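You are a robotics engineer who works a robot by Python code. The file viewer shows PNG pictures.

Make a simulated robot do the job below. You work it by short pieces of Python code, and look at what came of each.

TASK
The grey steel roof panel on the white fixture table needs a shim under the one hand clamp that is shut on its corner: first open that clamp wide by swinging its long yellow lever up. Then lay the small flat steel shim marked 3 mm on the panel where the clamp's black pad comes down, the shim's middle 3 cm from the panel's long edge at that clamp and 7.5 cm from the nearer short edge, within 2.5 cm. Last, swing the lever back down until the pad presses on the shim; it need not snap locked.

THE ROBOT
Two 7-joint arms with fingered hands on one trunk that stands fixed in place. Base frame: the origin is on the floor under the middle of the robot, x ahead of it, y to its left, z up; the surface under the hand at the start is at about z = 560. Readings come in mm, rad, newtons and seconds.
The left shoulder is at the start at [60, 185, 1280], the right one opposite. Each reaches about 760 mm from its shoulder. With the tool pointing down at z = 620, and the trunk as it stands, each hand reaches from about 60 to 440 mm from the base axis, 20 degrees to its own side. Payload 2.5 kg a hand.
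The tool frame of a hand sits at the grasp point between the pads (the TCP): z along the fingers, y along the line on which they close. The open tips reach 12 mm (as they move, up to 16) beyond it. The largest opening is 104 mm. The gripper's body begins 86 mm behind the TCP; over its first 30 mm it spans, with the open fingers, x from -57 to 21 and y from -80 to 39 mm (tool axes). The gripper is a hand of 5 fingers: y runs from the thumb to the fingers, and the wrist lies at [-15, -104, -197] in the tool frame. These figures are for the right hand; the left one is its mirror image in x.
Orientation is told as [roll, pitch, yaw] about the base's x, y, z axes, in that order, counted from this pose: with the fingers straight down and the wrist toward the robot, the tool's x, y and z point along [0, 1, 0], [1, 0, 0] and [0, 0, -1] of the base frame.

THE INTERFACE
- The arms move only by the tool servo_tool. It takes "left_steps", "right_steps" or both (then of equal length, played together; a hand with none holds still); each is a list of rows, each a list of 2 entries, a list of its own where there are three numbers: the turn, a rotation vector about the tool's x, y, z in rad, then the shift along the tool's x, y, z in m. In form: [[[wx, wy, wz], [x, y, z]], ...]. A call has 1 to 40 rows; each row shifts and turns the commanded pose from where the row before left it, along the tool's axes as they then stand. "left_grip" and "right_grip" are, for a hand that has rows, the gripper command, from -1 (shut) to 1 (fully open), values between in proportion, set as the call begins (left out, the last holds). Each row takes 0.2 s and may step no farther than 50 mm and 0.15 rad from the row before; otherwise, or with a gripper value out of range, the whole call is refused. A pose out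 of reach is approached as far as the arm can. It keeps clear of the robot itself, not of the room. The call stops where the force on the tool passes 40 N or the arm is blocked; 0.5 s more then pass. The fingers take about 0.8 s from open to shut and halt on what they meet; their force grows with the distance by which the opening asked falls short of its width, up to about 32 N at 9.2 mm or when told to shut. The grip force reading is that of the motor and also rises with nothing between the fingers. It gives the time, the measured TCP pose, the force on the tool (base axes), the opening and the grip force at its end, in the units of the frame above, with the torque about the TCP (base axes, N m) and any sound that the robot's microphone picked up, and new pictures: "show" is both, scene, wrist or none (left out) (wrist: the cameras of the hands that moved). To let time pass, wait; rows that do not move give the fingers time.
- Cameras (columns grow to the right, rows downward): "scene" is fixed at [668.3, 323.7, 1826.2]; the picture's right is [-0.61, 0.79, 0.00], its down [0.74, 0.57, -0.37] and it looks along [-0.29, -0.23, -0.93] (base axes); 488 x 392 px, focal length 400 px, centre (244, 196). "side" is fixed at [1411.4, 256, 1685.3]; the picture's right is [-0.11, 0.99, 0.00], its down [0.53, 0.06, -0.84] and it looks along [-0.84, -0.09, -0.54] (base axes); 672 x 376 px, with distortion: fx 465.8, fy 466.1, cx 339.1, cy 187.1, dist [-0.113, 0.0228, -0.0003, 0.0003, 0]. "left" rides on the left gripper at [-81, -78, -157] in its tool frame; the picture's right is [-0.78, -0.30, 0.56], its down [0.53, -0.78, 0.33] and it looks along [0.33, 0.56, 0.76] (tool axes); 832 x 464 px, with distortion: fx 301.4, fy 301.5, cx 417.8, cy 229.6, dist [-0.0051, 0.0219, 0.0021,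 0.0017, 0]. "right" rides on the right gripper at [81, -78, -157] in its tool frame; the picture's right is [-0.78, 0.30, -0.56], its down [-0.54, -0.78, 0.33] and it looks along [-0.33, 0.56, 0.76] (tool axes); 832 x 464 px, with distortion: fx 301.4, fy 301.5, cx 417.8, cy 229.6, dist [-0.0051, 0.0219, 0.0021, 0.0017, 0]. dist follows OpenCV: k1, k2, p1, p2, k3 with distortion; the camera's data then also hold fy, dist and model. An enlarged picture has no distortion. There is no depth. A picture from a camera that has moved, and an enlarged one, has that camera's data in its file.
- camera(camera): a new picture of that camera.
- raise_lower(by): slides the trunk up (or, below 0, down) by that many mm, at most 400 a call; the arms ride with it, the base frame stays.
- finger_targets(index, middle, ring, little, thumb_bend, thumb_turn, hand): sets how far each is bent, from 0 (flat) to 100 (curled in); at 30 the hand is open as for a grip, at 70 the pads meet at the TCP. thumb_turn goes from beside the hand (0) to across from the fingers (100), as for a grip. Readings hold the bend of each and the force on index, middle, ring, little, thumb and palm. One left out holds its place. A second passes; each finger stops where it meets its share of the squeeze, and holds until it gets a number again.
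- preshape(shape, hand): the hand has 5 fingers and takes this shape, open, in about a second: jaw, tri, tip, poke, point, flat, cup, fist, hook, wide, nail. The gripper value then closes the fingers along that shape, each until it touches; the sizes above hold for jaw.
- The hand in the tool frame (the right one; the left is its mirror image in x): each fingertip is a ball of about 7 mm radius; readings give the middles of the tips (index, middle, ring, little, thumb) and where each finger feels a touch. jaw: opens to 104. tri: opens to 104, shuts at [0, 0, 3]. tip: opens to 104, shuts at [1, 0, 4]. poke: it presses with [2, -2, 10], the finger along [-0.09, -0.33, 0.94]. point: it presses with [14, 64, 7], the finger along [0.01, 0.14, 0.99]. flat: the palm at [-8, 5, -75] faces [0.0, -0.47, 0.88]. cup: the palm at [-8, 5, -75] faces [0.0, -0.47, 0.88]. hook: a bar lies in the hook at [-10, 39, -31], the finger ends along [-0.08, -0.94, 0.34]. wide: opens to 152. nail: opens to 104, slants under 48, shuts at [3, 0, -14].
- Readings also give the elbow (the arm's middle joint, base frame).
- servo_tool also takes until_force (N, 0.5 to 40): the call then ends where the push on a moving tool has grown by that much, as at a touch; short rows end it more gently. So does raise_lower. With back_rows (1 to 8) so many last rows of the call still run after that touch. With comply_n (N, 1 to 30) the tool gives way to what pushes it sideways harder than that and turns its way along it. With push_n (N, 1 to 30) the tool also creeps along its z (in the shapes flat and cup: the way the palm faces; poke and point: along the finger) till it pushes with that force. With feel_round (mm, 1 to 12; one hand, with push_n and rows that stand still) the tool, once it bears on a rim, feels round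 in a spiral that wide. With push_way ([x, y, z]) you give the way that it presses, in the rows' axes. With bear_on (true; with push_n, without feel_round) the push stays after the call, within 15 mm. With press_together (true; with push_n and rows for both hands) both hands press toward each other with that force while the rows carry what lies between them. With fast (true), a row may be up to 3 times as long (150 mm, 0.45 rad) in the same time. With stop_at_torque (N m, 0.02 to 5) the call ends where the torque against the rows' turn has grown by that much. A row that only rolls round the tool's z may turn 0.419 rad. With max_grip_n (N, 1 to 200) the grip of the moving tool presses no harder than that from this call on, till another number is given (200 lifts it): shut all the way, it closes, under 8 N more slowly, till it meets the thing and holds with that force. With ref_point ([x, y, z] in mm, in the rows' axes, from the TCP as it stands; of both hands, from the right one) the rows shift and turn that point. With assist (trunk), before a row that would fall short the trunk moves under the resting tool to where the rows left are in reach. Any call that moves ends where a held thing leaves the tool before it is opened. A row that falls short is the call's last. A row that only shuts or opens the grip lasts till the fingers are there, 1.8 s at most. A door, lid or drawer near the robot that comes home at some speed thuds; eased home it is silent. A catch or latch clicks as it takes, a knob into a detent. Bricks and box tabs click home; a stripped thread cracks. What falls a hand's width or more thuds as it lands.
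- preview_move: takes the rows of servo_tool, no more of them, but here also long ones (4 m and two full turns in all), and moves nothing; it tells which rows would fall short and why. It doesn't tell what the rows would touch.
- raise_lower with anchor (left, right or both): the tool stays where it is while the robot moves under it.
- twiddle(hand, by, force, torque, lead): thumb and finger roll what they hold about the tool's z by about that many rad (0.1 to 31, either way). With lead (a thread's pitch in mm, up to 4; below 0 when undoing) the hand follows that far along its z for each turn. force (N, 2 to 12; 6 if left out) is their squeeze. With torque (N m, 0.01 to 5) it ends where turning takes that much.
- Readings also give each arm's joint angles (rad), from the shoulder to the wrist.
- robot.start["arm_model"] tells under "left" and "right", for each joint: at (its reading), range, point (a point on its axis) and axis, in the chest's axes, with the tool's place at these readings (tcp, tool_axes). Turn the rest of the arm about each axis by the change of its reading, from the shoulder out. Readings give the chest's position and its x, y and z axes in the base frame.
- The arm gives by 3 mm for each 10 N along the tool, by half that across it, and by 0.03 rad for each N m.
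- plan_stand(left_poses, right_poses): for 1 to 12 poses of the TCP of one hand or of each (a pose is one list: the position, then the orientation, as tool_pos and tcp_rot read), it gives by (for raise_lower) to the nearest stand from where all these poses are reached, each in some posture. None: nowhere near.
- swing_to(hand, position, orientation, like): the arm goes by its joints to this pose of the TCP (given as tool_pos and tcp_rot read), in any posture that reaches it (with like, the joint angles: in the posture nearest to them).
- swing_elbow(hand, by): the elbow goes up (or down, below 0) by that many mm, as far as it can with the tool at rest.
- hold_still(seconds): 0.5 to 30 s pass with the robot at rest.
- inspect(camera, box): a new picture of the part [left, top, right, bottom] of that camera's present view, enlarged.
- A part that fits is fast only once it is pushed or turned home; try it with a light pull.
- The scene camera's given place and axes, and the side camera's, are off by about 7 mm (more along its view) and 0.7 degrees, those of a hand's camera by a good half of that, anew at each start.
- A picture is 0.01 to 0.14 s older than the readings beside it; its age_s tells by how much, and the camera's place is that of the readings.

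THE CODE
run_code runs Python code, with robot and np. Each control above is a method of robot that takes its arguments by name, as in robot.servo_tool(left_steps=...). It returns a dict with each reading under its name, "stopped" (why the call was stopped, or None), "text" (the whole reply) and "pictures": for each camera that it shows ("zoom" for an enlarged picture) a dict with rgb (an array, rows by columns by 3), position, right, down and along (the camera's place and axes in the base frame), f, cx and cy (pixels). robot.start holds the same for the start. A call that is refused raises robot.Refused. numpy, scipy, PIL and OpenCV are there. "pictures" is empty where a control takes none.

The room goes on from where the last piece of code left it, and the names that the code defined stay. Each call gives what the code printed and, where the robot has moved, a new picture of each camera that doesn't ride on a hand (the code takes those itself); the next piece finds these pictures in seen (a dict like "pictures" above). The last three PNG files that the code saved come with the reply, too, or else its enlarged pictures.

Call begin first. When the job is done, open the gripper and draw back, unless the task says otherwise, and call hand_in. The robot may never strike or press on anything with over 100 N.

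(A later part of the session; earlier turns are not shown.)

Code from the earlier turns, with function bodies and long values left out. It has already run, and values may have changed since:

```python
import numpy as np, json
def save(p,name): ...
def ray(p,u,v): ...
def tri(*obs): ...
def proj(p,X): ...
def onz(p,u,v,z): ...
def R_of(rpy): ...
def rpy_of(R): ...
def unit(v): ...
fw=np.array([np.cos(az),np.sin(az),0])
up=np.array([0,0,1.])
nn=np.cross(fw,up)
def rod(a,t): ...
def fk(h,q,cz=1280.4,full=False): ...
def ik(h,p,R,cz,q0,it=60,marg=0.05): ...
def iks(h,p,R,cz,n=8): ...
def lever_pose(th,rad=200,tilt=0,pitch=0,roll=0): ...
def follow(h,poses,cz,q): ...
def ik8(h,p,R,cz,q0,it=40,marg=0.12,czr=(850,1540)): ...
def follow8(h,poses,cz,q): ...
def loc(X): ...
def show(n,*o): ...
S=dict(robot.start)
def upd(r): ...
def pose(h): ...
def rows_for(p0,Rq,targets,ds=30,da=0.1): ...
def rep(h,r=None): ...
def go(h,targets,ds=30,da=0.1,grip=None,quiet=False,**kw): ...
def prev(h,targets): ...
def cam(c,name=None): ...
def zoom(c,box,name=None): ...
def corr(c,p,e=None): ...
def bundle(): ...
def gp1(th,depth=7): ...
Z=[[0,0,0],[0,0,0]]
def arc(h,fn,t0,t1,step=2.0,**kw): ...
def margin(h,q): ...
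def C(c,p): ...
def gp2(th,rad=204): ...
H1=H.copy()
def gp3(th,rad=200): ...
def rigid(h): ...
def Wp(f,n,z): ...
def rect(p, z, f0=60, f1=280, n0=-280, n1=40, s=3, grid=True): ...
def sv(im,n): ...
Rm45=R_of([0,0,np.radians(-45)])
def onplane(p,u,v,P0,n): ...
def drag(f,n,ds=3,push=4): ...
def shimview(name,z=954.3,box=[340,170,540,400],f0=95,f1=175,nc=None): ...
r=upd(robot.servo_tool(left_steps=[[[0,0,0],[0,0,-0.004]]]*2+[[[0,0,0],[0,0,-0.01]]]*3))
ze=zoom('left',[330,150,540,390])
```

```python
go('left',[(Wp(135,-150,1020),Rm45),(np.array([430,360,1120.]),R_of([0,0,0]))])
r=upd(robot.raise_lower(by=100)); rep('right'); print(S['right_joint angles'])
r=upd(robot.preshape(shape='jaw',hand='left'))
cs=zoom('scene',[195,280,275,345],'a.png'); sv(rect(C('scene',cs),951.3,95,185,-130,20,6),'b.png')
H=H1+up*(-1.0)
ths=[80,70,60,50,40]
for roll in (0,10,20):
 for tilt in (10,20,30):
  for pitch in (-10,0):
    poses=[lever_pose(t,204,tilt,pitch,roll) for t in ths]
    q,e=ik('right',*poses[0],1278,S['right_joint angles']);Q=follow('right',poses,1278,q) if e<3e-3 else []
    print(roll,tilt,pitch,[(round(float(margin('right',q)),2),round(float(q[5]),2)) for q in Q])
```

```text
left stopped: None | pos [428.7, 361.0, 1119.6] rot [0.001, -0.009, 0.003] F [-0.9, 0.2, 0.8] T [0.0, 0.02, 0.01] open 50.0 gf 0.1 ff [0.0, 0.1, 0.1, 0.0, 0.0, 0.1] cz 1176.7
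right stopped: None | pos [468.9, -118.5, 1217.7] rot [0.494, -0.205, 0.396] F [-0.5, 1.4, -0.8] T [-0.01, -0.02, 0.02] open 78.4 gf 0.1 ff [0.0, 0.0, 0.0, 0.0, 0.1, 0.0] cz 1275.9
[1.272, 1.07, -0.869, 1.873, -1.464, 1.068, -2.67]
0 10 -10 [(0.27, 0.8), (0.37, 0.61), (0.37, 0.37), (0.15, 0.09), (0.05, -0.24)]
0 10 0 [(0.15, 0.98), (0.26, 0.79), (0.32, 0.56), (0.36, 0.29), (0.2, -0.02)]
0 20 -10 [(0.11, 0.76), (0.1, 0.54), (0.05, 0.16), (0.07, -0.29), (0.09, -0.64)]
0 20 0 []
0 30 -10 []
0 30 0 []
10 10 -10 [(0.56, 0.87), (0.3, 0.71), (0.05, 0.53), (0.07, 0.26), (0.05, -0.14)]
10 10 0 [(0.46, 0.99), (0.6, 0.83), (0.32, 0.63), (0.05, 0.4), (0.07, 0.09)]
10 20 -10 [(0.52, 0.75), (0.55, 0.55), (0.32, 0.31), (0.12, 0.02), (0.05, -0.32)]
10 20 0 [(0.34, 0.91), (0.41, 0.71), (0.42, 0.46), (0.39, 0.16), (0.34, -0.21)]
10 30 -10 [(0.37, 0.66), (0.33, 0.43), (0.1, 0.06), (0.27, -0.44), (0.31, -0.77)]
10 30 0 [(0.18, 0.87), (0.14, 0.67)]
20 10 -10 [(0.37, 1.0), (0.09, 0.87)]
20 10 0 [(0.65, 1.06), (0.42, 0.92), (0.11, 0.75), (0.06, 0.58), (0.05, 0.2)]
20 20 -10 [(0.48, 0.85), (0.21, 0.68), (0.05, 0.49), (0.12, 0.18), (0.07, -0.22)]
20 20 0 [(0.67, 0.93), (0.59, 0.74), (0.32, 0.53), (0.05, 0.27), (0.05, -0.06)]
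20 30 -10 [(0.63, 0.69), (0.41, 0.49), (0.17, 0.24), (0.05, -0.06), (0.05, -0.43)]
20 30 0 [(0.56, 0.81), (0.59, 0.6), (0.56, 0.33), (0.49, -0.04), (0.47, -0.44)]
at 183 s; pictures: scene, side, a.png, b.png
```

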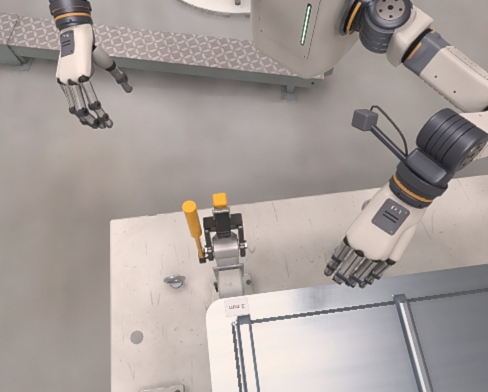

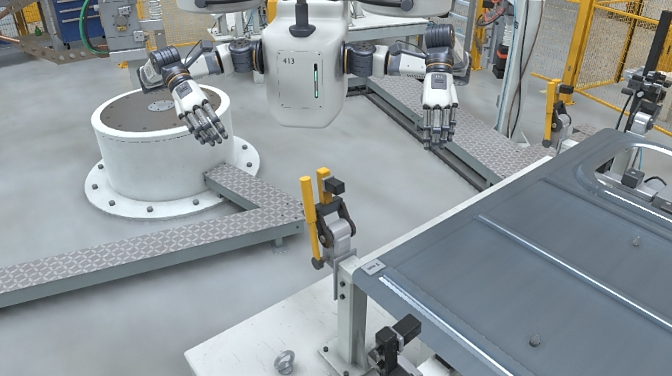

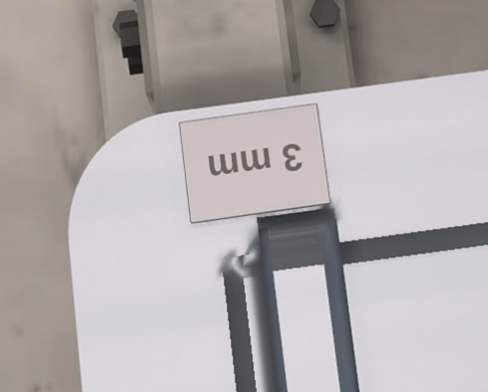

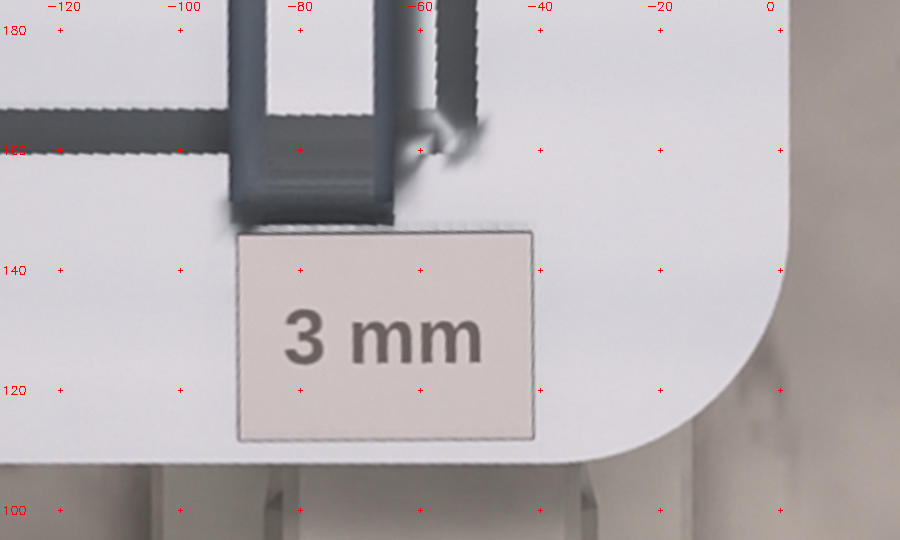

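```python
def gp4(th,rad=205):
    p,R=lever_pose(th,rad,30,0,20); return p-R[:,2]*2+R[:,0]*0.5,R
r=prev('right',[gp4(80,280)]+[gp4(t) for t in (80,70,60,50,40)]+[gp4(40,280)])
if 'every row' in r['text']:
    go('right',[gp4(80,275)],grip=0.4)
    Rz=cam('right','c.png'); tt=np.radians(80); e=-fw*np.cos(tt)+up*np.sin(tt); print(proj(C('right',Rz),H+229*e))
    go('right',[gp4(80)],ds=10,until_force=6); print(gp4(80)[0],S['right_joint angles'])
    if not S['stopped']:
        r=upd(robot.servo_tool(right_steps=[Z]*7,right_grip=-1,max_grip_n=16)); rep('right'); print(S['right_fingertips'],r.get('right_touch'))
cam('right','a.png'); zoom('side',[230,110,430,300],'b.png')
```

```text
12 every row is in reach
right fingertips at the last pose, as now bent (base frame): [[427.0, -24.0, 1125.0], [440.0, -31.0, 1115.0], [450.0, -41.0, 1109.0], [457.0, -60.0, 1106.0], [369.0, -44.0, 1055.0]]
right stopped: None | pos [519.0, 83.5, 1181.7] rot [0.583, -0.163, 0.427] F [1.5, 0.2, 0.0] T [0.01, 0.01, 0.01] open 73.2 gf 0.1 ff [0.1, 0.0, 0.0, 0.0, 0.0, 0.0] cz 1275.9
[410.2 305. ]
right stopped: None | pos [526.5, 86.0, 1113.7] rot [0.583, -0.162, 0.434] F [0.0, 0.4, 0.0] T [-0.01, -0.01, -0.03] open 73.2 gf 0.0 ff [0.1, 0.0, 0.0, 0.0, 0.0, 0.0] cz 1275.9
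[ 527.53   89.27 1113.6 ] [1.222, 0.415, -1.147, 1.496, -1.894, 0.834, -2.457]
right stopped: None | pos [527.0, 85.8, 1114.1] rot [0.583, -0.166, 0.434] F [1.5, 0.7, 0.2] T [0.02, -0.05, -0.02] open 19.2 gf 11.0 ff [5.4, 4.8, 0.0, 0.0, 9.0, 0.0] cz 1275.9
[[6.4, 18.7, 4.1], [-11.2, 13.6, 4.7], [-27.0, 9.8, 1.0], [-43.3, 43.6, -11.4], [-0.7, -18.0, 2.9]] [[5.8, 12.6, 4.6], [-7.6, 10.7, 9.2], None, None, [1.7, -13.3, 3.4]]
at 195 s; pictures: scene, side, c.png, a.png, b.png
```

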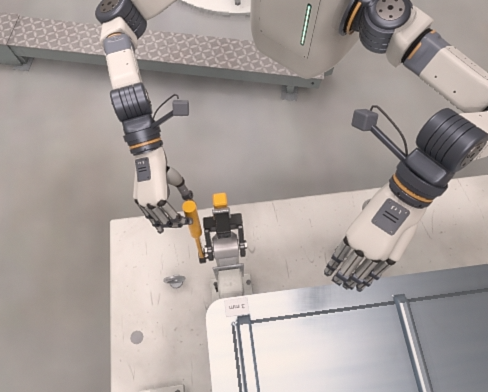

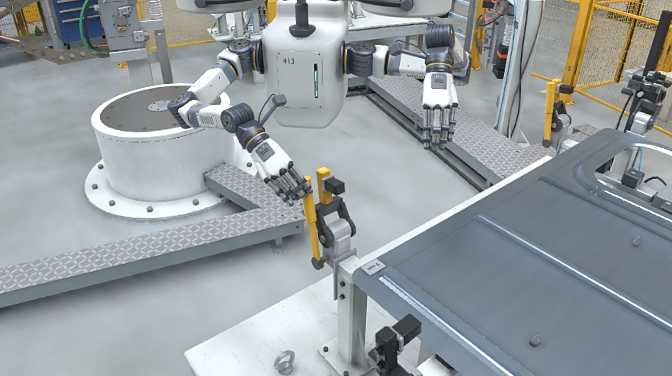

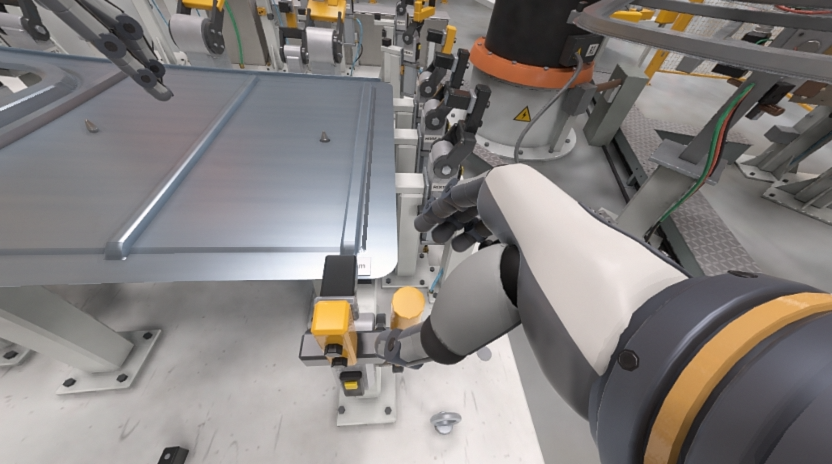

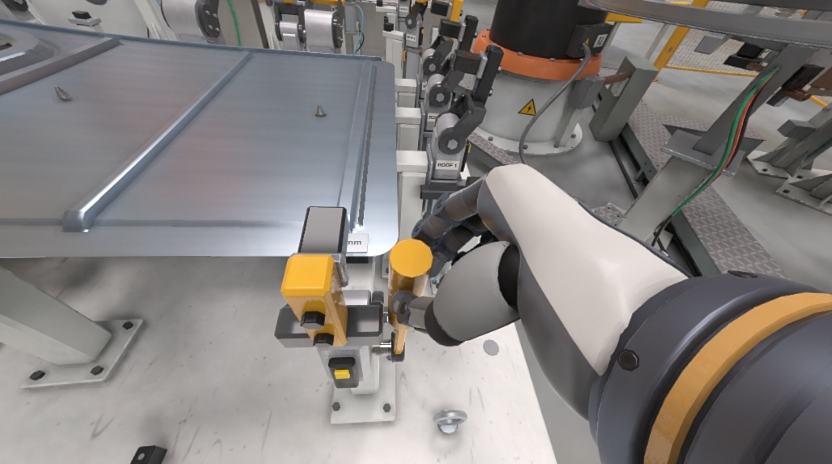

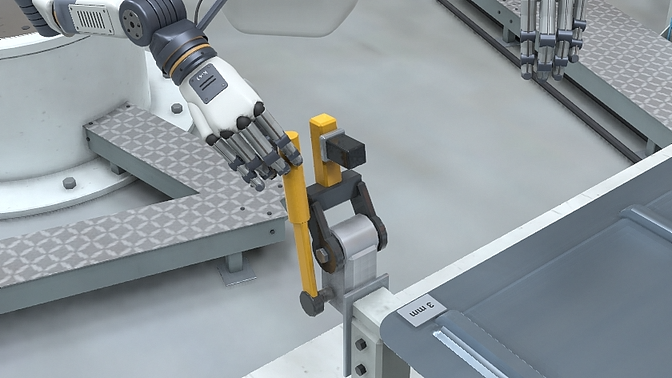

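```python
p,R=pose('right'); go('right',[(p-nn*1.5,R)])
th=80
for t in (76,70,62,54,46,38):
    r=arc('right',gp4,th,t,1.5); th=t
    if r['stopped'] or np.linalg.norm(S['right_wrist_force'])>11 or 'short' in r['text'] or S['right_opening']<11: print(r['text']);break
cam('right','a.png'); zoom('side',[230,110,430,300],'b.png')
```

```text
right stopped: None | pos [526.8, 86.3, 1114.7] rot [0.581, -0.166, 0.43] F [2.7, -1.2, 0.6] T [0.02, -0.08, -0.01] open 19.3 gf 16.0 ff [6.6, 6.5, 0.0, 0.0, 11.2, 0.0] cz 1276.0
cmd 76 tcp ang 75.9 rad 207.0 nn 2.4 F tg 6.1 e -1.5 nn 1.9 T [0.04, -0.06, -0.05] open 19.5 [9.1, 8.1, 0.0, 0.0, 10.8, 0.0] None []
cmd 70 tcp ang 69.9 rad 208.1 nn 2.7 F tg 3.3 e -1.2 nn 3.4 T [0.0, -0.03, -0.02] open 17.9 [9.0, 7.4, 0.0, 0.0, 11.4, 0.1] None []
cmd 62 tcp ang 61.6 rad 208.9 nn 3.0 F tg 3.3 e -1.2 nn 3.3 T [0.01, -0.04, -0.06] open 17.9 [8.6, 7.5, 0.0, 0.0, 11.6, 0.1] None []
cmd 54 tcp ang 53.3 rad 208.6 nn 1.8 F tg 3.5 e -0.7 nn 1.3 T [0.01, -0.06, -0.03] open 18.6 [9.0, 8.3, 0.1, 0.0, 13.0, 0.0] None []
cmd 46 tcp ang 46.0 rad 208.5 nn 1.9 F tg 2.1 e -1.5 nn 1.6 T [0.0, -0.01, -0.04] open 18.9 [8.8, 8.2, 0.0, 0.0, 12.3, 0.0] None []
cmd 38 tcp ang 38.0 rad 207.9 nn 2.0 F tg 1.0 e -1.5 nn 1.3 T [0.0, -0.02, 0.0] open 19.3 [8.0, 7.9, 0.0, 0.1, 13.0, 0.1] None []
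at 209 s; pictures: scene, side, a.png, b.png
```

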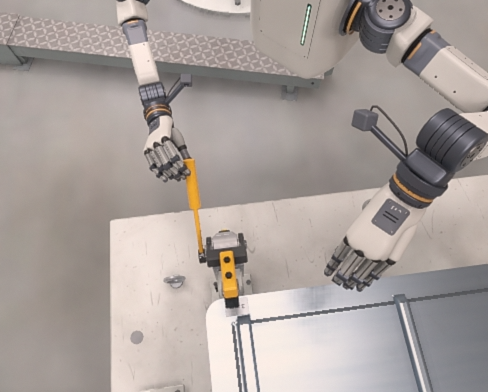

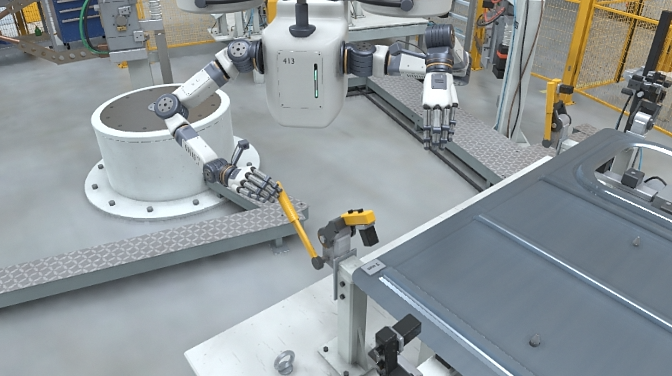

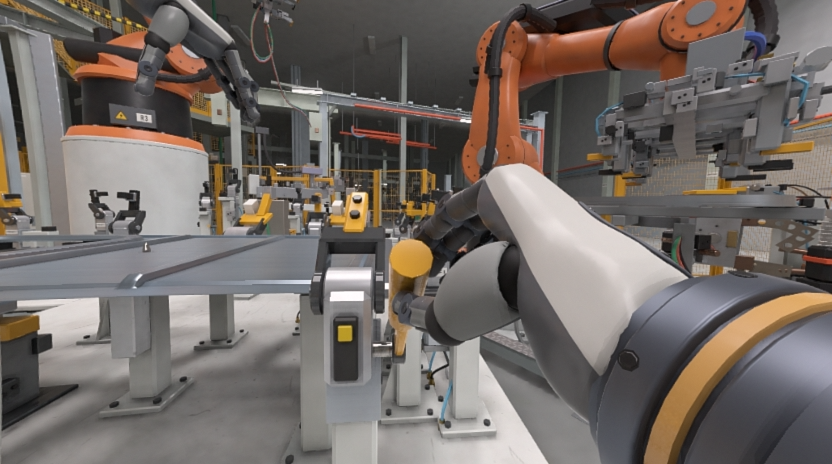

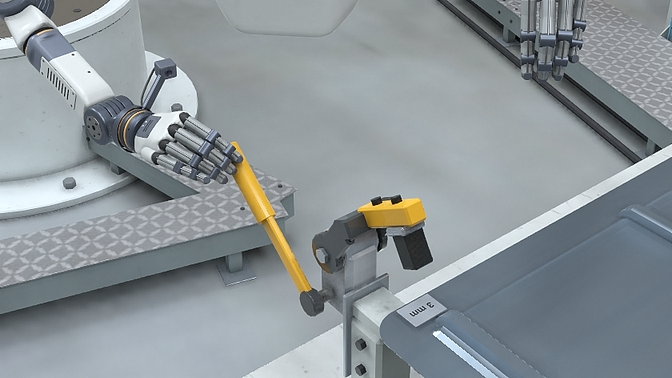

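```python
r=upd(robot.servo_tool(right_steps=[Z]*6,right_grip=0.0)); rep('right')
r=upd(robot.hold_still(seconds=2)); rep('right')
if max(S['right_finger forces'])<0.5:
    p,R=pose('right'); tt=np.radians(38); e=-fw*np.cos(tt)+up*np.sin(tt)
    go('right',[(p+e*45+nn*20,R),(p+e*70+nn*70+up*40,R)],ds=15,grip=0.5)
    r=prev('right',[(np.array([460,-220,1200.]),R_of([0.2,-0.1,0.1]))])
    go('right',[(np.array([460,-220,1200.]),R_of([0.2,-0.1,0.1]))])
s12=zoom('side',[230,130,430,300],'b.png'); c12=zoom('scene',[140,130,290,330],'c.png')
```

```text
right stopped: None | pos [437.8, -4.3, 1038.1] rot [0.939, -0.836, 0.251] F [0.3, -0.7, 0.4] T [-0.02, 0.0, -0.04] open 52.0 gf 0.0 ff [0.1, 0.0, 0.0, 0.0, 0.0, 0.1] cz 1275.6
right stopped: None | pos [437.7, -4.3, 1038.1] rot [0.939, -0.836, 0.251] F [0.6, -0.7, -0.5] T [0.02, -0.01, -0.01] open 52.0 gf 0.2 ff [0.0, 0.0, 0.0, 0.0, 0.0, 0.0] cz 1275.6
right stopped: None | pos [446.3, -94.5, 1121.2] rot [0.939, -0.836, 0.252] F [-0.1, -0.1, 0.3] T [-0.02, 0.01, 0.01] open 77.5 gf 0.0 ff [0.0, 0.1, 0.0, 0.0, 0.0, 0.1] cz 1275.6
6 right hand would fall short: row 3, 4, 5, 6 (row 3: joint 3, 5 at its end (1 is at the shoulder); short by 14.0 mm and 0.087 rad; another posture of the arm reaches the last pose; with assist the robot looks for a place from which the rows are in reach)
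right fingertips at the last pose, as now bent (base frame): [[507.0, -207.0, 1201.0], [509.0, -223.0, 1197.0], [510.0, -239.0, 1197.0], [513.0, -258.0, 1209.0], [415.0, -222.0, 1191.0]]
right stopped: None | pos [453.0, -143.4, 1152.0] rot [0.611, -0.523, 0.261] F [-0.1, -0.3, 1.0] T [0.05, -0.01, 0.0] open 77.5 gf 0.1 ff [0.0, 0.0, 0.1, 0.1, 0.0, 0.0] cz 1275.6
at 223 s; pictures: scene, side, b.png, c.png
```

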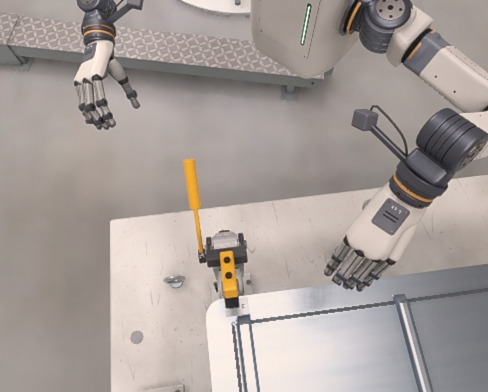

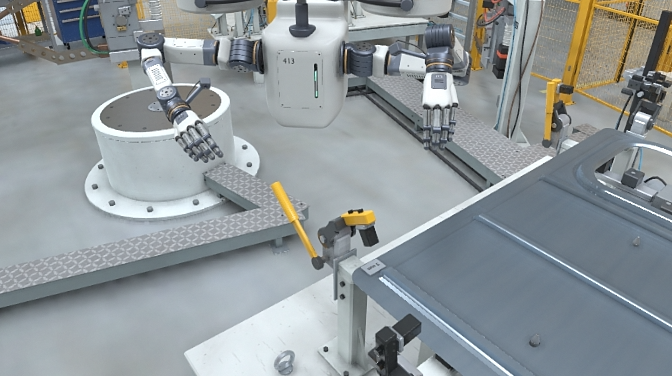

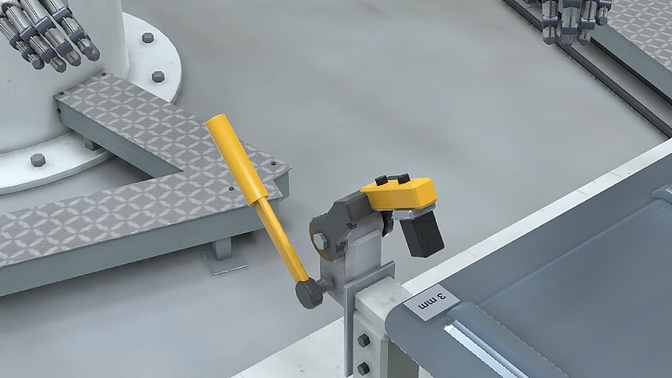

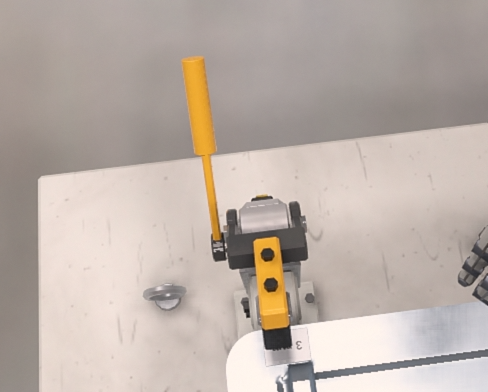

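```python
X,rr=tri((C('side',s12),216,119),(C('scene',c12),193,60)); l=loc(X); th=float(np.degrees(np.arctan2(l[2],-l[0]))); print(X,rr,l,th)
p,R=pose('right')
for tgt in ([450,-290,1150],[430,-270,1100],[470,-260,1080]):
    r=prev('right',[(np.array(tgt,float),R)])
    if 'every row' in r['text']:
        go('right',[(np.array(tgt,float),R)]); break
H=H1+up*(-1.5)
def gp1(th,depth=5):
    p,R=lever_pose(th,186,-85,0,90); return p+R[:,2]*depth,R
p,R=gp1(th); tt=np.radians(th); e=-fw*np.cos(tt)+up*np.sin(tt)
path=[(p-R[:,2]*70+e*40+up*60-nn*30,R),(p-R[:,2]*55,R)]
r=prev('left',path+[gp1(t) for t in (th,25,10,-5,-16)])
if 'every row' in r['text'] and S['right_tool_pos'][1]<-240:
    go('left',path,grip=0.7,max_grip_n=25)
Lz=cam('left','a.png'); print(proj(C('left',Lz),H+229*e),proj(Lz,H+229*e))
```

```text
[ 426.2  -10.1 1051.6] [0.2, 0.2] [-178.    -0.8  141.8] 38.541851147518464
3 right hand would fall short: row 1, 2, 3 (row 1: joint 3, 5 at its end (1 is at the shoulder); short by 47.0 mm and 0.0 rad; another posture of the arm reaches the last pose; with assist the robot looks for a place from which the rows are in reach)
right fingertips at the last pose, as now bent (base frame): [[488.0, -273.0, 1173.0], [496.0, -285.0, 1164.0], [503.0, -299.0, 1159.0], [509.0, -320.0, 1162.0], [413.0, -299.0, 1124.0]]
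3 right hand would fall short: row 1, 2, 3 (row 1: joint 3, 5 at its end (1 is at the shoulder); short by 42.0 mm and 0.0 rad; another posture of the arm reaches the last pose; with assist the robot looks for a place from which the rows are in reach)
right fingertips at the last pose, as now bent (base frame): [[468.0, -253.0, 1123.0], [476.0, -265.0, 1115.0], [483.0, -278.0, 1109.0], [489.0, -299.0, 1112.0], [393.0, -278.0, 1074.0]]
3 right hand would fall short: row 1 (row 1: joint 3, 5 at its end (1 is at the shoulder); short by 12.0 mm and 0.0 rad; another posture of the arm reaches the last pose; with assist the robot looks for a place from which the rows are in reach)
right fingertips at the last pose, as now bent (base frame): [[508.0, -243.0, 1103.0], [516.0, -255.0, 1095.0], [524.0, -269.0, 1089.0], [529.0, -290.0, 1092.0], [433.0, -269.0, 1054.0]]
16 every row is in reach
left fingertips at the last pose, as now bent (base frame): [[462.0, -53.0, 848.0], [474.0, -42.0, 853.0], [484.0, -32.0, 863.0], [487.0, -25.0, 886.0], [383.0, 34.0, 852.0]]
[1373.9   -5.3] [1281.3    4.6]
at 226 s; pictures: scene, side, a.png
```

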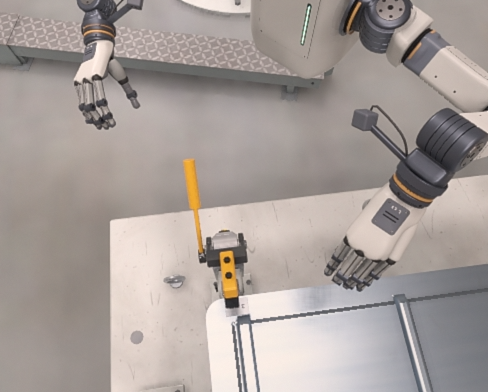

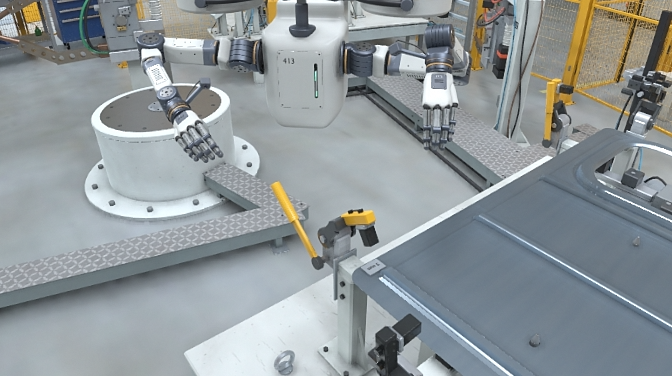

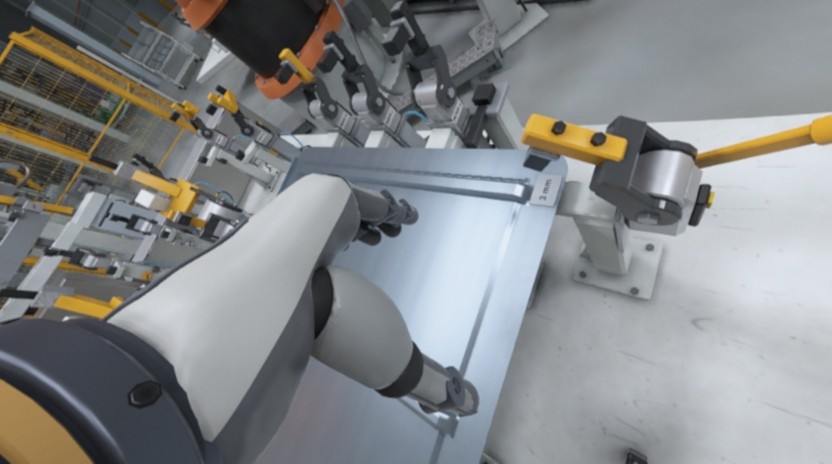

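```python
print(S['right_joint angles'],S['right_elbow'])
p,R=pose('right'); ok=False
for tgt,RR in [([540,-280,1150],R),([520,-280,1100],R),([560,-260,1150],R_of([0.6,-0.8,0.2])),([500,-290,1130],R_of([0.9,-0.84,0.0])),([520,-290,1130],R_of([0.6,-0.7,-0.2]))]:
    r=prev('right',[(np.array(tgt,float),RR)])
    if 'every row' in r['text']:
        go('right',[(np.array(tgt,float),RR)]); ok=True; break
print(S['right_joint angles'])
```

```text
[2.33, 1.37, -2.578, 2.114, -2.88, -0.084, -1.326] [118.0, -446.9, 1307.0]
3 right hand would fall short: row 1 (row 1: joint 3, 5 at its end (1 is at the shoulder); short by 36.0 mm and 0.0 rad; another posture of the arm reaches the last pose; with assist the robot looks for a place from which the rows are in reach)
right fingertips at the last pose, as now bent (base frame): [[578.0, -263.0, 1173.0], [587.0, -275.0, 1164.0], [594.0, -289.0, 1159.0], [599.0, -310.0, 1162.0], [503.0, -289.0, 1124.0]]
3 every row is in reach
right fingertips at the last pose, as now bent (base frame): [[558.0, -263.0, 1123.0], [566.0, -275.0, 1114.0], [574.0, -289.0, 1109.0], [579.0, -310.0, 1112.0], [483.0, -289.0, 1074.0]]
right stopped: None | pos [521.9, -279.1, 1099.3] rot [0.616, -0.526, 0.262] F [0.8, 0.1, 0.0] T [0.02, 0.01, 0.04] open 77.5 gf 0.0 ff [0.0, 0.1, 0.0, 0.1, 0.0, 0.0] cz 1275.6
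[1.937, 1.229, -2.45, 1.388, -2.724, -0.698, -1.482]
at 231 s; pictures: scene, side
```

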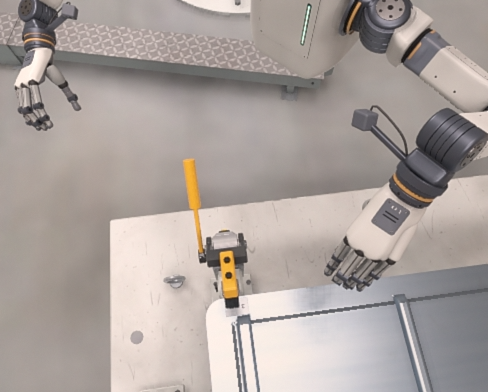

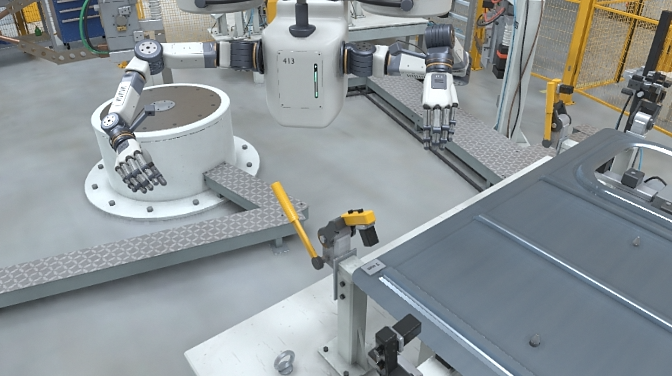

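```python
go('left',path,grip=0.7,max_grip_n=25)
Lz=cam('left','a.png'); print(proj(C('left',Lz),H+229*e),proj(Lz,H+229*e)); print(path[-1][0],S['left_joint angles'])
zoom('side',[230,110,430,300],'b.png')
```

```text
left stopped: None | pos [468.1, 32.7, 1064.8] rot [-0.589, 0.005, -0.79] F [0.2, -0.1, -0.5] T [0.02, -0.01, -0.02] open 92.9 gf 0.2 ff [0.0, 0.0, 0.0, 0.0, 0.1, 0.0] cz 1277.7
[504.  273.5] [500.2 267.1]
[ 469.37   31.87 1066.87] [1.025, 0.609, -0.906, 1.447, 1.684, -1.22, 0.003]
at 236 s; pictures: scene, side, a.png, b.png
```

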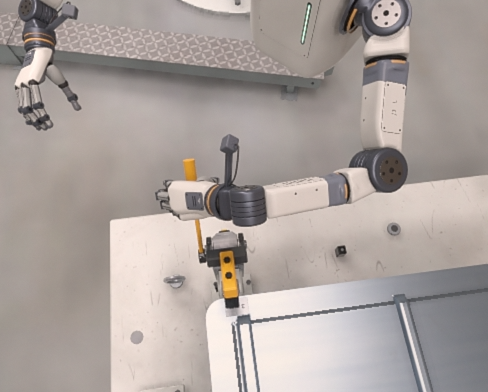

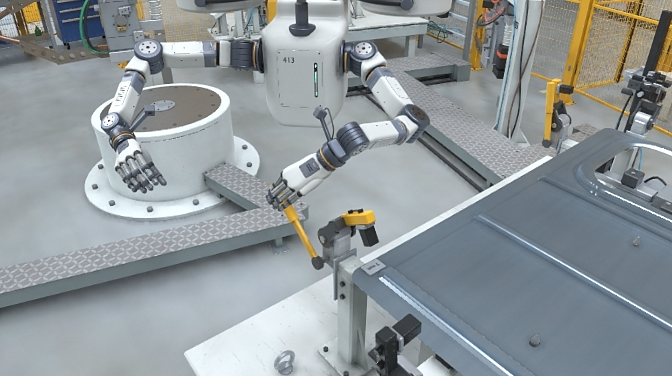

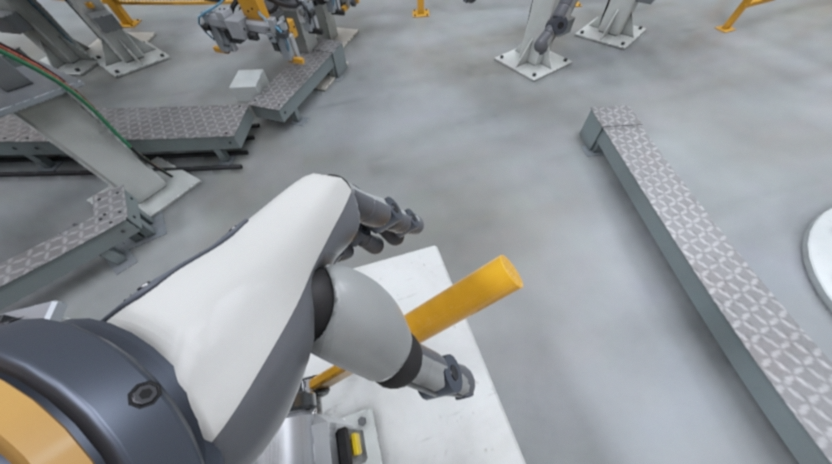

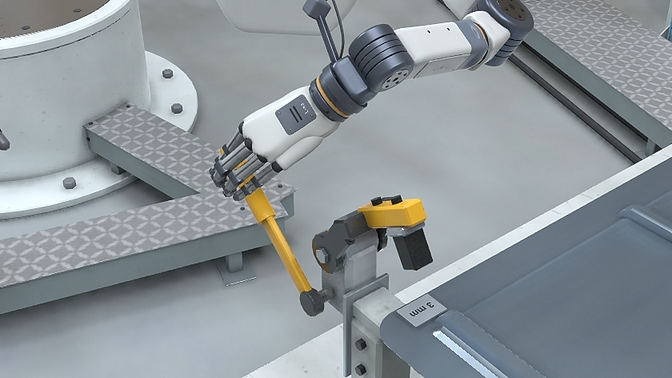

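```python
def gp5(t): return gp1(t,1)
go('left',[gp5(th)],ds=10,until_force=5)
r=upd(robot.servo_tool(left_steps=[Z]*8,left_grip=-1,max_grip_n=28)); rep('left'); print(S['left_fingertips'],r.get('left_touch'))
for t in (34,26,18,10,4,0):
    r=arc('left',gp5,th,t,1.5); th=t
    if r['stopped'] or np.linalg.norm(S['left_wrist_force'])>14 or 'short' in r['text']: print(r['text']);break
cam('left','a.png'); zoom('side',[335,220,415,290],'b.png')
```

```text
left stopped: None | pos [448.4, 11.8, 1024.9] rot [-0.584, -0.006, -0.789] F [0.8, -0.7, 0.4] T [-0.02, 0.0, 0.01] open 92.9 gf 0.1 ff [0.0, 0.0, 0.1, 0.0, 0.1, 0.1] cz 1277.7
left stopped: None | pos [445.3, 12.9, 1027.5] rot [-0.586, -0.01, -0.797] F [-3.1, 4.3, 2.5] T [-0.19, -0.13, -0.22] open 13.0 gf 27.9 ff [1.3, 20.3, 1.4, 0.1, 29.4, 0.0] cz 1278.1
[[-5.3, 19.4, 3.3], [12.8, 17.7, 9.7], [27.6, 19.3, -1.5], [43.2, 39.7, -12.0], [-1.4, -16.2, 2.5]] [[-6.6, 14.9, 3.1], [12.9, 14.5, 7.7], [28.2, 13.7, 1.1], None, [-0.9, -10.9, 2.9]]
cmd 34 tcp ang 34.2 rad 189.3 nn -3.3 F tg 1.6 e 0.8 nn -6.9 T [-0.2, -0.12, -0.26] open 12.5 [0.5, 21.8, 2.1, 0.0, 30.9, 0.0] None []
cmd 26 tcp ang 26.2 rad 187.3 nn -3.0 F tg 1.7 e 1.3 nn -4.1 T [-0.12, -0.08, -0.29] open 12.8 [0.4, 22.3, 2.6, 0.1, 29.9, 0.0] None []
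cmd 18 tcp ang 18.4 rad 188.4 nn -2.0 F tg 2.4 e 0.7 nn -6.5 T [-0.09, -0.05, -0.27] open 13.1 [0.6, 21.6, 1.9, 0.1, 30.2, 0.0] None []
cmd 10 tcp ang 10.4 rad 188.7 nn -2.6 F tg 2.1 e 1.3 nn -8.3 T [-0.01, -0.05, -0.32] open 12.7 [0.5, 21.0, 2.9, 0.0, 31.9, 0.0] None []
cmd 4 tcp ang 4.4 rad 187.6 nn -2.6 F tg 2.3 e 0.0 nn -5.5 T [-0.01, 0.02, -0.33] open 12.7 [0.4, 21.6, 3.1, 0.0, 31.1, 0.0] None []
cmd 0 tcp ang 0.5 rad 187.2 nn -2.2 F tg 2.8 e 0.9 nn -5.9 T [0.03, 0.03, -0.3] open 12.7 [0.5, 21.7, 3.4, 0.1, 31.0, 0.0] None []
at 251 s; pictures: scene, side, a.png, b.png
```

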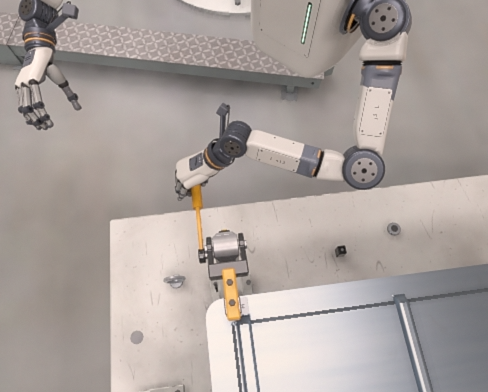

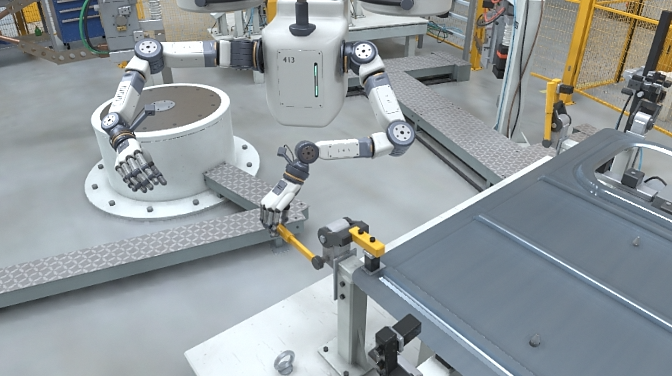

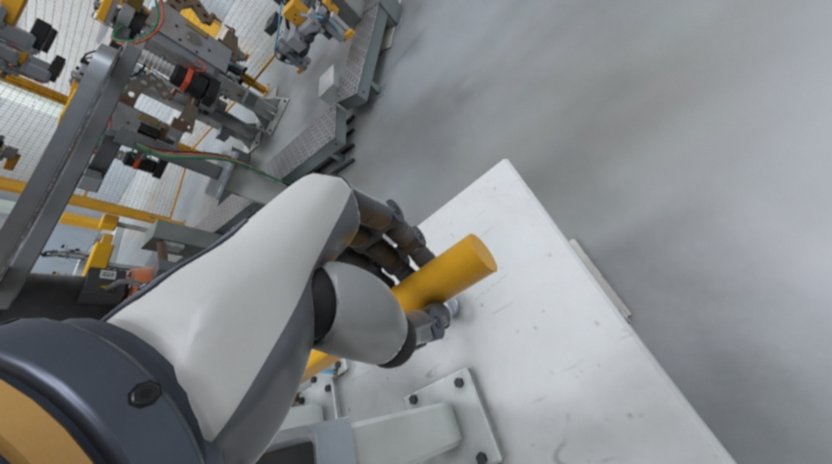

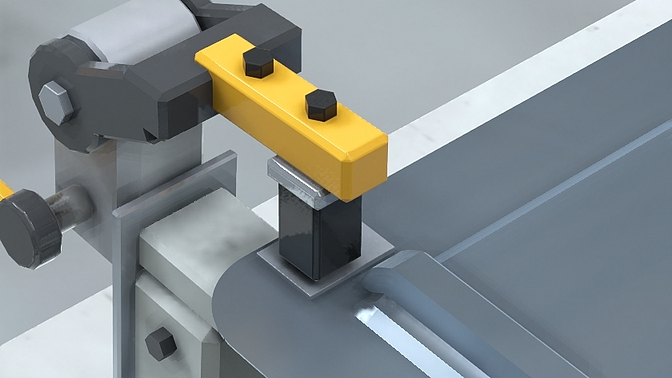

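```python
def Ft():
    t=np.radians(th); return np.array(S['left_wrist_force'])@(fw*np.sin(t)+up*np.cos(t))
for t in range(-1,-18,-1):
    r=arc('left',gp5,th,t,1.0); th=t
    if r['stopped'] or Ft()>11: print(r['text']);break
cam('left','a.png'); zoom('side',[335,220,415,290],'b.png')
```

```text
cmd -1 tcp ang -0.7 rad 188.1 nn -2.3 F tg 2.4 e 1.5 nn -5.1 T [0.0, -0.02, -0.31] open 12.7 [0.6, 21.6, 3.2, 0.1, 31.0, 0.1] None []
cmd -2 tcp ang -1.7 rad 188.0 nn -1.3 F tg 2.8 e 1.0 nn -4.9 T [0.04, 0.02, -0.31] open 12.7 [0.7, 22.0, 3.3, 0.1, 30.8, 0.0] None []
cmd -3 tcp ang -2.5 rad 187.4 nn -2.0 F tg 3.4 e 1.3 nn -5.5 T [0.02, 0.03, -0.31] open 12.7 [0.5, 21.8, 3.3, 0.0, 30.9, 0.0] None []
cmd -4 tcp ang -3.4 rad 187.3 nn -1.9 F tg 2.3 e 1.4 nn -5.4 T [0.02, 0.02, -0.27] open 12.7 [0.6, 21.8, 3.5, 0.1, 31.2, 0.1] None []
cmd -5 tcp ang -4.5 rad 188.5 nn -3.5 F tg 3.1 e 0.0 nn -4.9 T [0.03, 0.01, -0.29] open 12.7 [0.6, 21.6, 3.5, 0.1, 31.0, 0.0] None []
cmd -6 tcp ang -4.8 rad 187.2 nn -2.3 F tg 4.6 e 0.5 nn -6.9 T [0.05, 0.03, -0.3] open 12.7 [0.5, 21.2, 3.2, 0.0, 31.3, 0.0] None []
cmd -7 tcp ang -5.8 rad 188.0 nn -3.1 F tg 6.9 e 1.5 nn -7.4 T [0.07, 0.07, -0.31] open 12.8 [0.3, 21.2, 3.1, 0.0, 32.0, 0.0] None []
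cmd -8 tcp ang -9.2 rad 186.4 nn -5.8 F tg 0.1 e -0.2 nn -8.2 T [-0.13, -0.06, -0.27] open 13.7 [0.0, 13.6, 0.1, 0.0, 23.7, 0.0] None []
cmd -9 tcp ang -9.3 rad 186.3 nn -5.7 F tg 0.8 e -0.2 nn -10.7 T [-0.17, -0.12, -0.27] open 11.2 [0.1, 12.5, 0.3, 0.0, 25.5, 0.0] None []
cmd -10 tcp ang -11.0 rad 185.7 nn -6.2 F tg 0.3 e -0.6 nn -10.3 T [-0.2, -0.13, -0.23] open 9.9 [0.0, 11.8, 0.1, 0.1, 20.4, 0.0] None []
cmd -11 tcp ang -12.2 rad 186.2 nn -6.2 F tg -0.1 e -0.9 nn -10.1 T [-0.17, -0.16, -0.23] open 8.0 [0.1, 9.7, 0.0, 0.0, 19.0, 0.0] None []
cmd -12 tcp ang -12.9 rad 186.1 nn -5.5 F tg -0.4 e -0.6 nn -10.3 T [-0.2, -0.21, -0.19] open 6.7 [0.0, 7.0, 0.1, 0.0, 16.5, 0.1] None []
cmd -13 tcp ang -13.8 rad 186.1 nn -5.7 F tg 0.4 e -1.0 nn -9.4 T [-0.23, -0.21, -0.16] open 6.5 [0.1, 4.9, 0.0, 0.0, 12.4, 0.1] None []
cmd -14 tcp ang -14.9 rad 186.6 nn -6.6 F tg -0.2 e 0.5 nn -11.7 T [-0.26, -0.33, -0.19] open 4.9 [0.0, 3.6, 0.0, 0.0, 13.4, 0.0] None []
cmd -15 tcp ang -15.6 rad 185.6 nn -4.8 F tg 0.4 e -0.4 nn -9.9 T [-0.26, -0.29, -0.16] open 3.9 [0.1, 0.4, 0.1, 0.1, 9.8, 0.0] None []
cmd -16 tcp ang -16.5 rad 186.2 nn -6.1 F tg -0.3 e 0.3 nn -2.8 T [-0.1, -0.06, -0.05] open 3.3 [0.0, 0.1, 0.0, 0.0, 2.7, 0.1] stopped in row 1 (left hand): the held thing left the tool; the commanded pose is now the measured one []
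t: 261.8
left_tool_pos: [422.1, -6.8, 856.5]
left_tcp_rot: [0.369, -0.006, -0.784]
left_wrist_force: [-2.1, 1.8, -0.4]
left_torque: [-0.1, -0.06, -0.05]
left_opening: 3.3
left_finger_force: 27.7
left_shape: jaw
left_bend: [61.0, 75.0, 71.0, 45.0, 79.0, 100.0]
left_finger forces: [0.0, 0.1, 0.0, 0.0, 2.7, 0.1]
left_fingertips: [[-5.7, 20.2, 1.2], [9.4, -10.2, -1.9], [26.5, 5.8, -1.9], [42.9, 40.4, -11.8], [-2.0, 13.8, -6.3]]
left_touch: [-, -, -, -, [-0.9, -5.0, -42.1]]
left_joint angles: [0.684, 0.4, -1.412, 1.726, 0.08, -1.105, 0.579]
left_elbow: [223.0, 273.0, 1080.8]
right_tool_pos: [521.2, -279.7, 1100.3]
right_tcp_rot: [0.612, -0.526, 0.26]
right_wrist_force: [0.1, 0.0, 0.2]
right_torque: [0.03, 0.02, 0.02]
right_opening: 77.5
right_finger_force: 0.0
right_shape: jaw
right_bend: [40.0, 40.0, 40.0, 40.0, 40.0, 99.0]
right_finger forces: [0.1, 0.1, 0.1, 0.1, 0.0, 0.0]
right_fingertips: [[6.4, 45.9, 3.9], [-11.0, 46.2, 4.2], [-26.9, 46.5, 0.8], [-42.8, 48.2, -14.4], [0.2, -47.3, 3.4]]
right_joint angles: [1.927, 1.23, -2.445, 1.389, -2.717, -0.695, -1.492]
right_elbow: [161.5, -436.8, 1298.9]
left joints allow a turn about the tool's z of: [2.269, -1.222]
trunk travel left (down, up): [-673.0, 267.0]
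chest position: [-0.2, -0.7, 1278.1]
chest axes: [[1.0, 0.0, 0.0001], [0.0, 1.0, -0.0002], [-0.0001, 0.0002, 1.0]]
stopped in row 1 (left hand): the held thing left the tool; the commanded pose is now the measured one
at 262 s; pictures: scene, side, a.png, b.png
```

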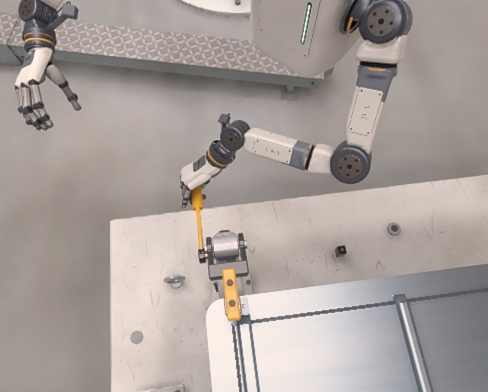

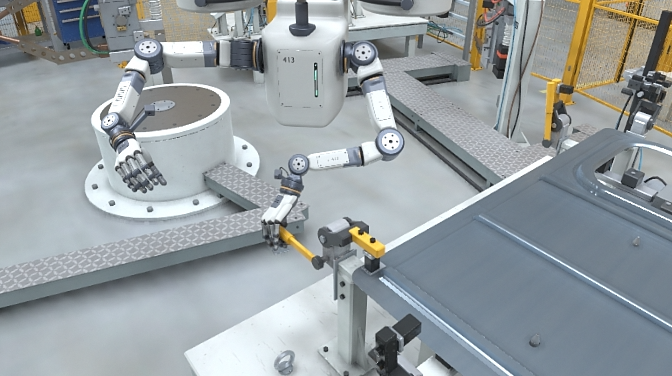

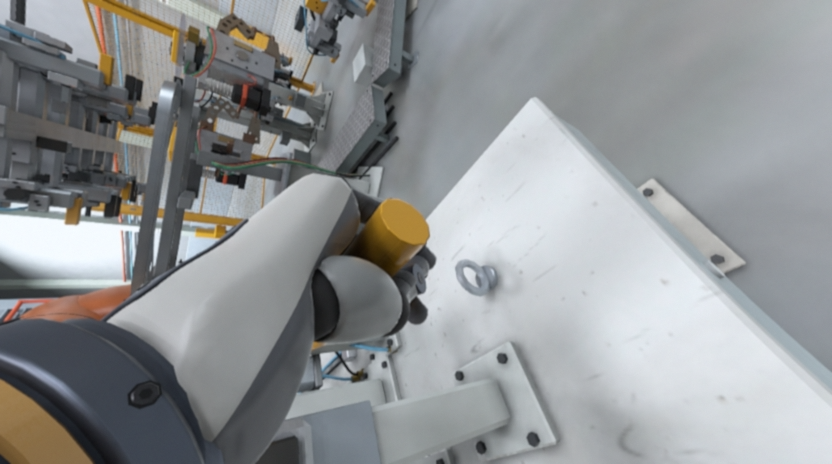

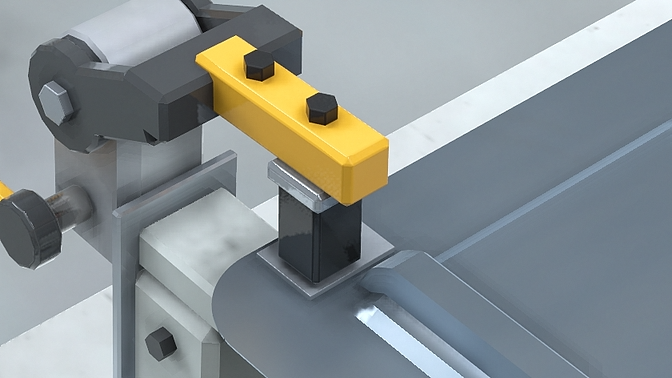

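```python
r=upd(robot.servo_tool(left_steps=[Z]*7,left_grip=0.7)); rep('left')
p,R=pose('left')
go('left',[(p-R[:,2]*90,R)],ds=12,until_force=4)
La=cam('left','a.png'); sA=zoom('side',[255,215,345,290],'c.png'); sB=zoom('side',[345,240,400,285],'b.png'); cA=zoom('scene',[160,165,260,275])
```

```text
left stopped: None | pos [423.2, -7.5, 856.9] rot [0.366, -0.005, -0.782] F [-0.3, 0.3, 0.1] T [-0.01, 0.0, 0.07] open 88.3 gf 0.1 ff [0.1, 0.0, 0.0, 0.2, 0.0, 0.0] cz 1278.1
left stopped: None | pos [400.2, -31.9, 941.1] rot [0.366, -0.006, -0.783] F [-0.3, 0.6, 0.4] T [0.03, 0.0, -0.01] open 88.3 gf 0.0 ff [0.0, 0.0, 0.1, 0.1, 0.0, 0.1] cz 1278.1
at 268 s; pictures: scene, side, a.png, c.png, b.png
```

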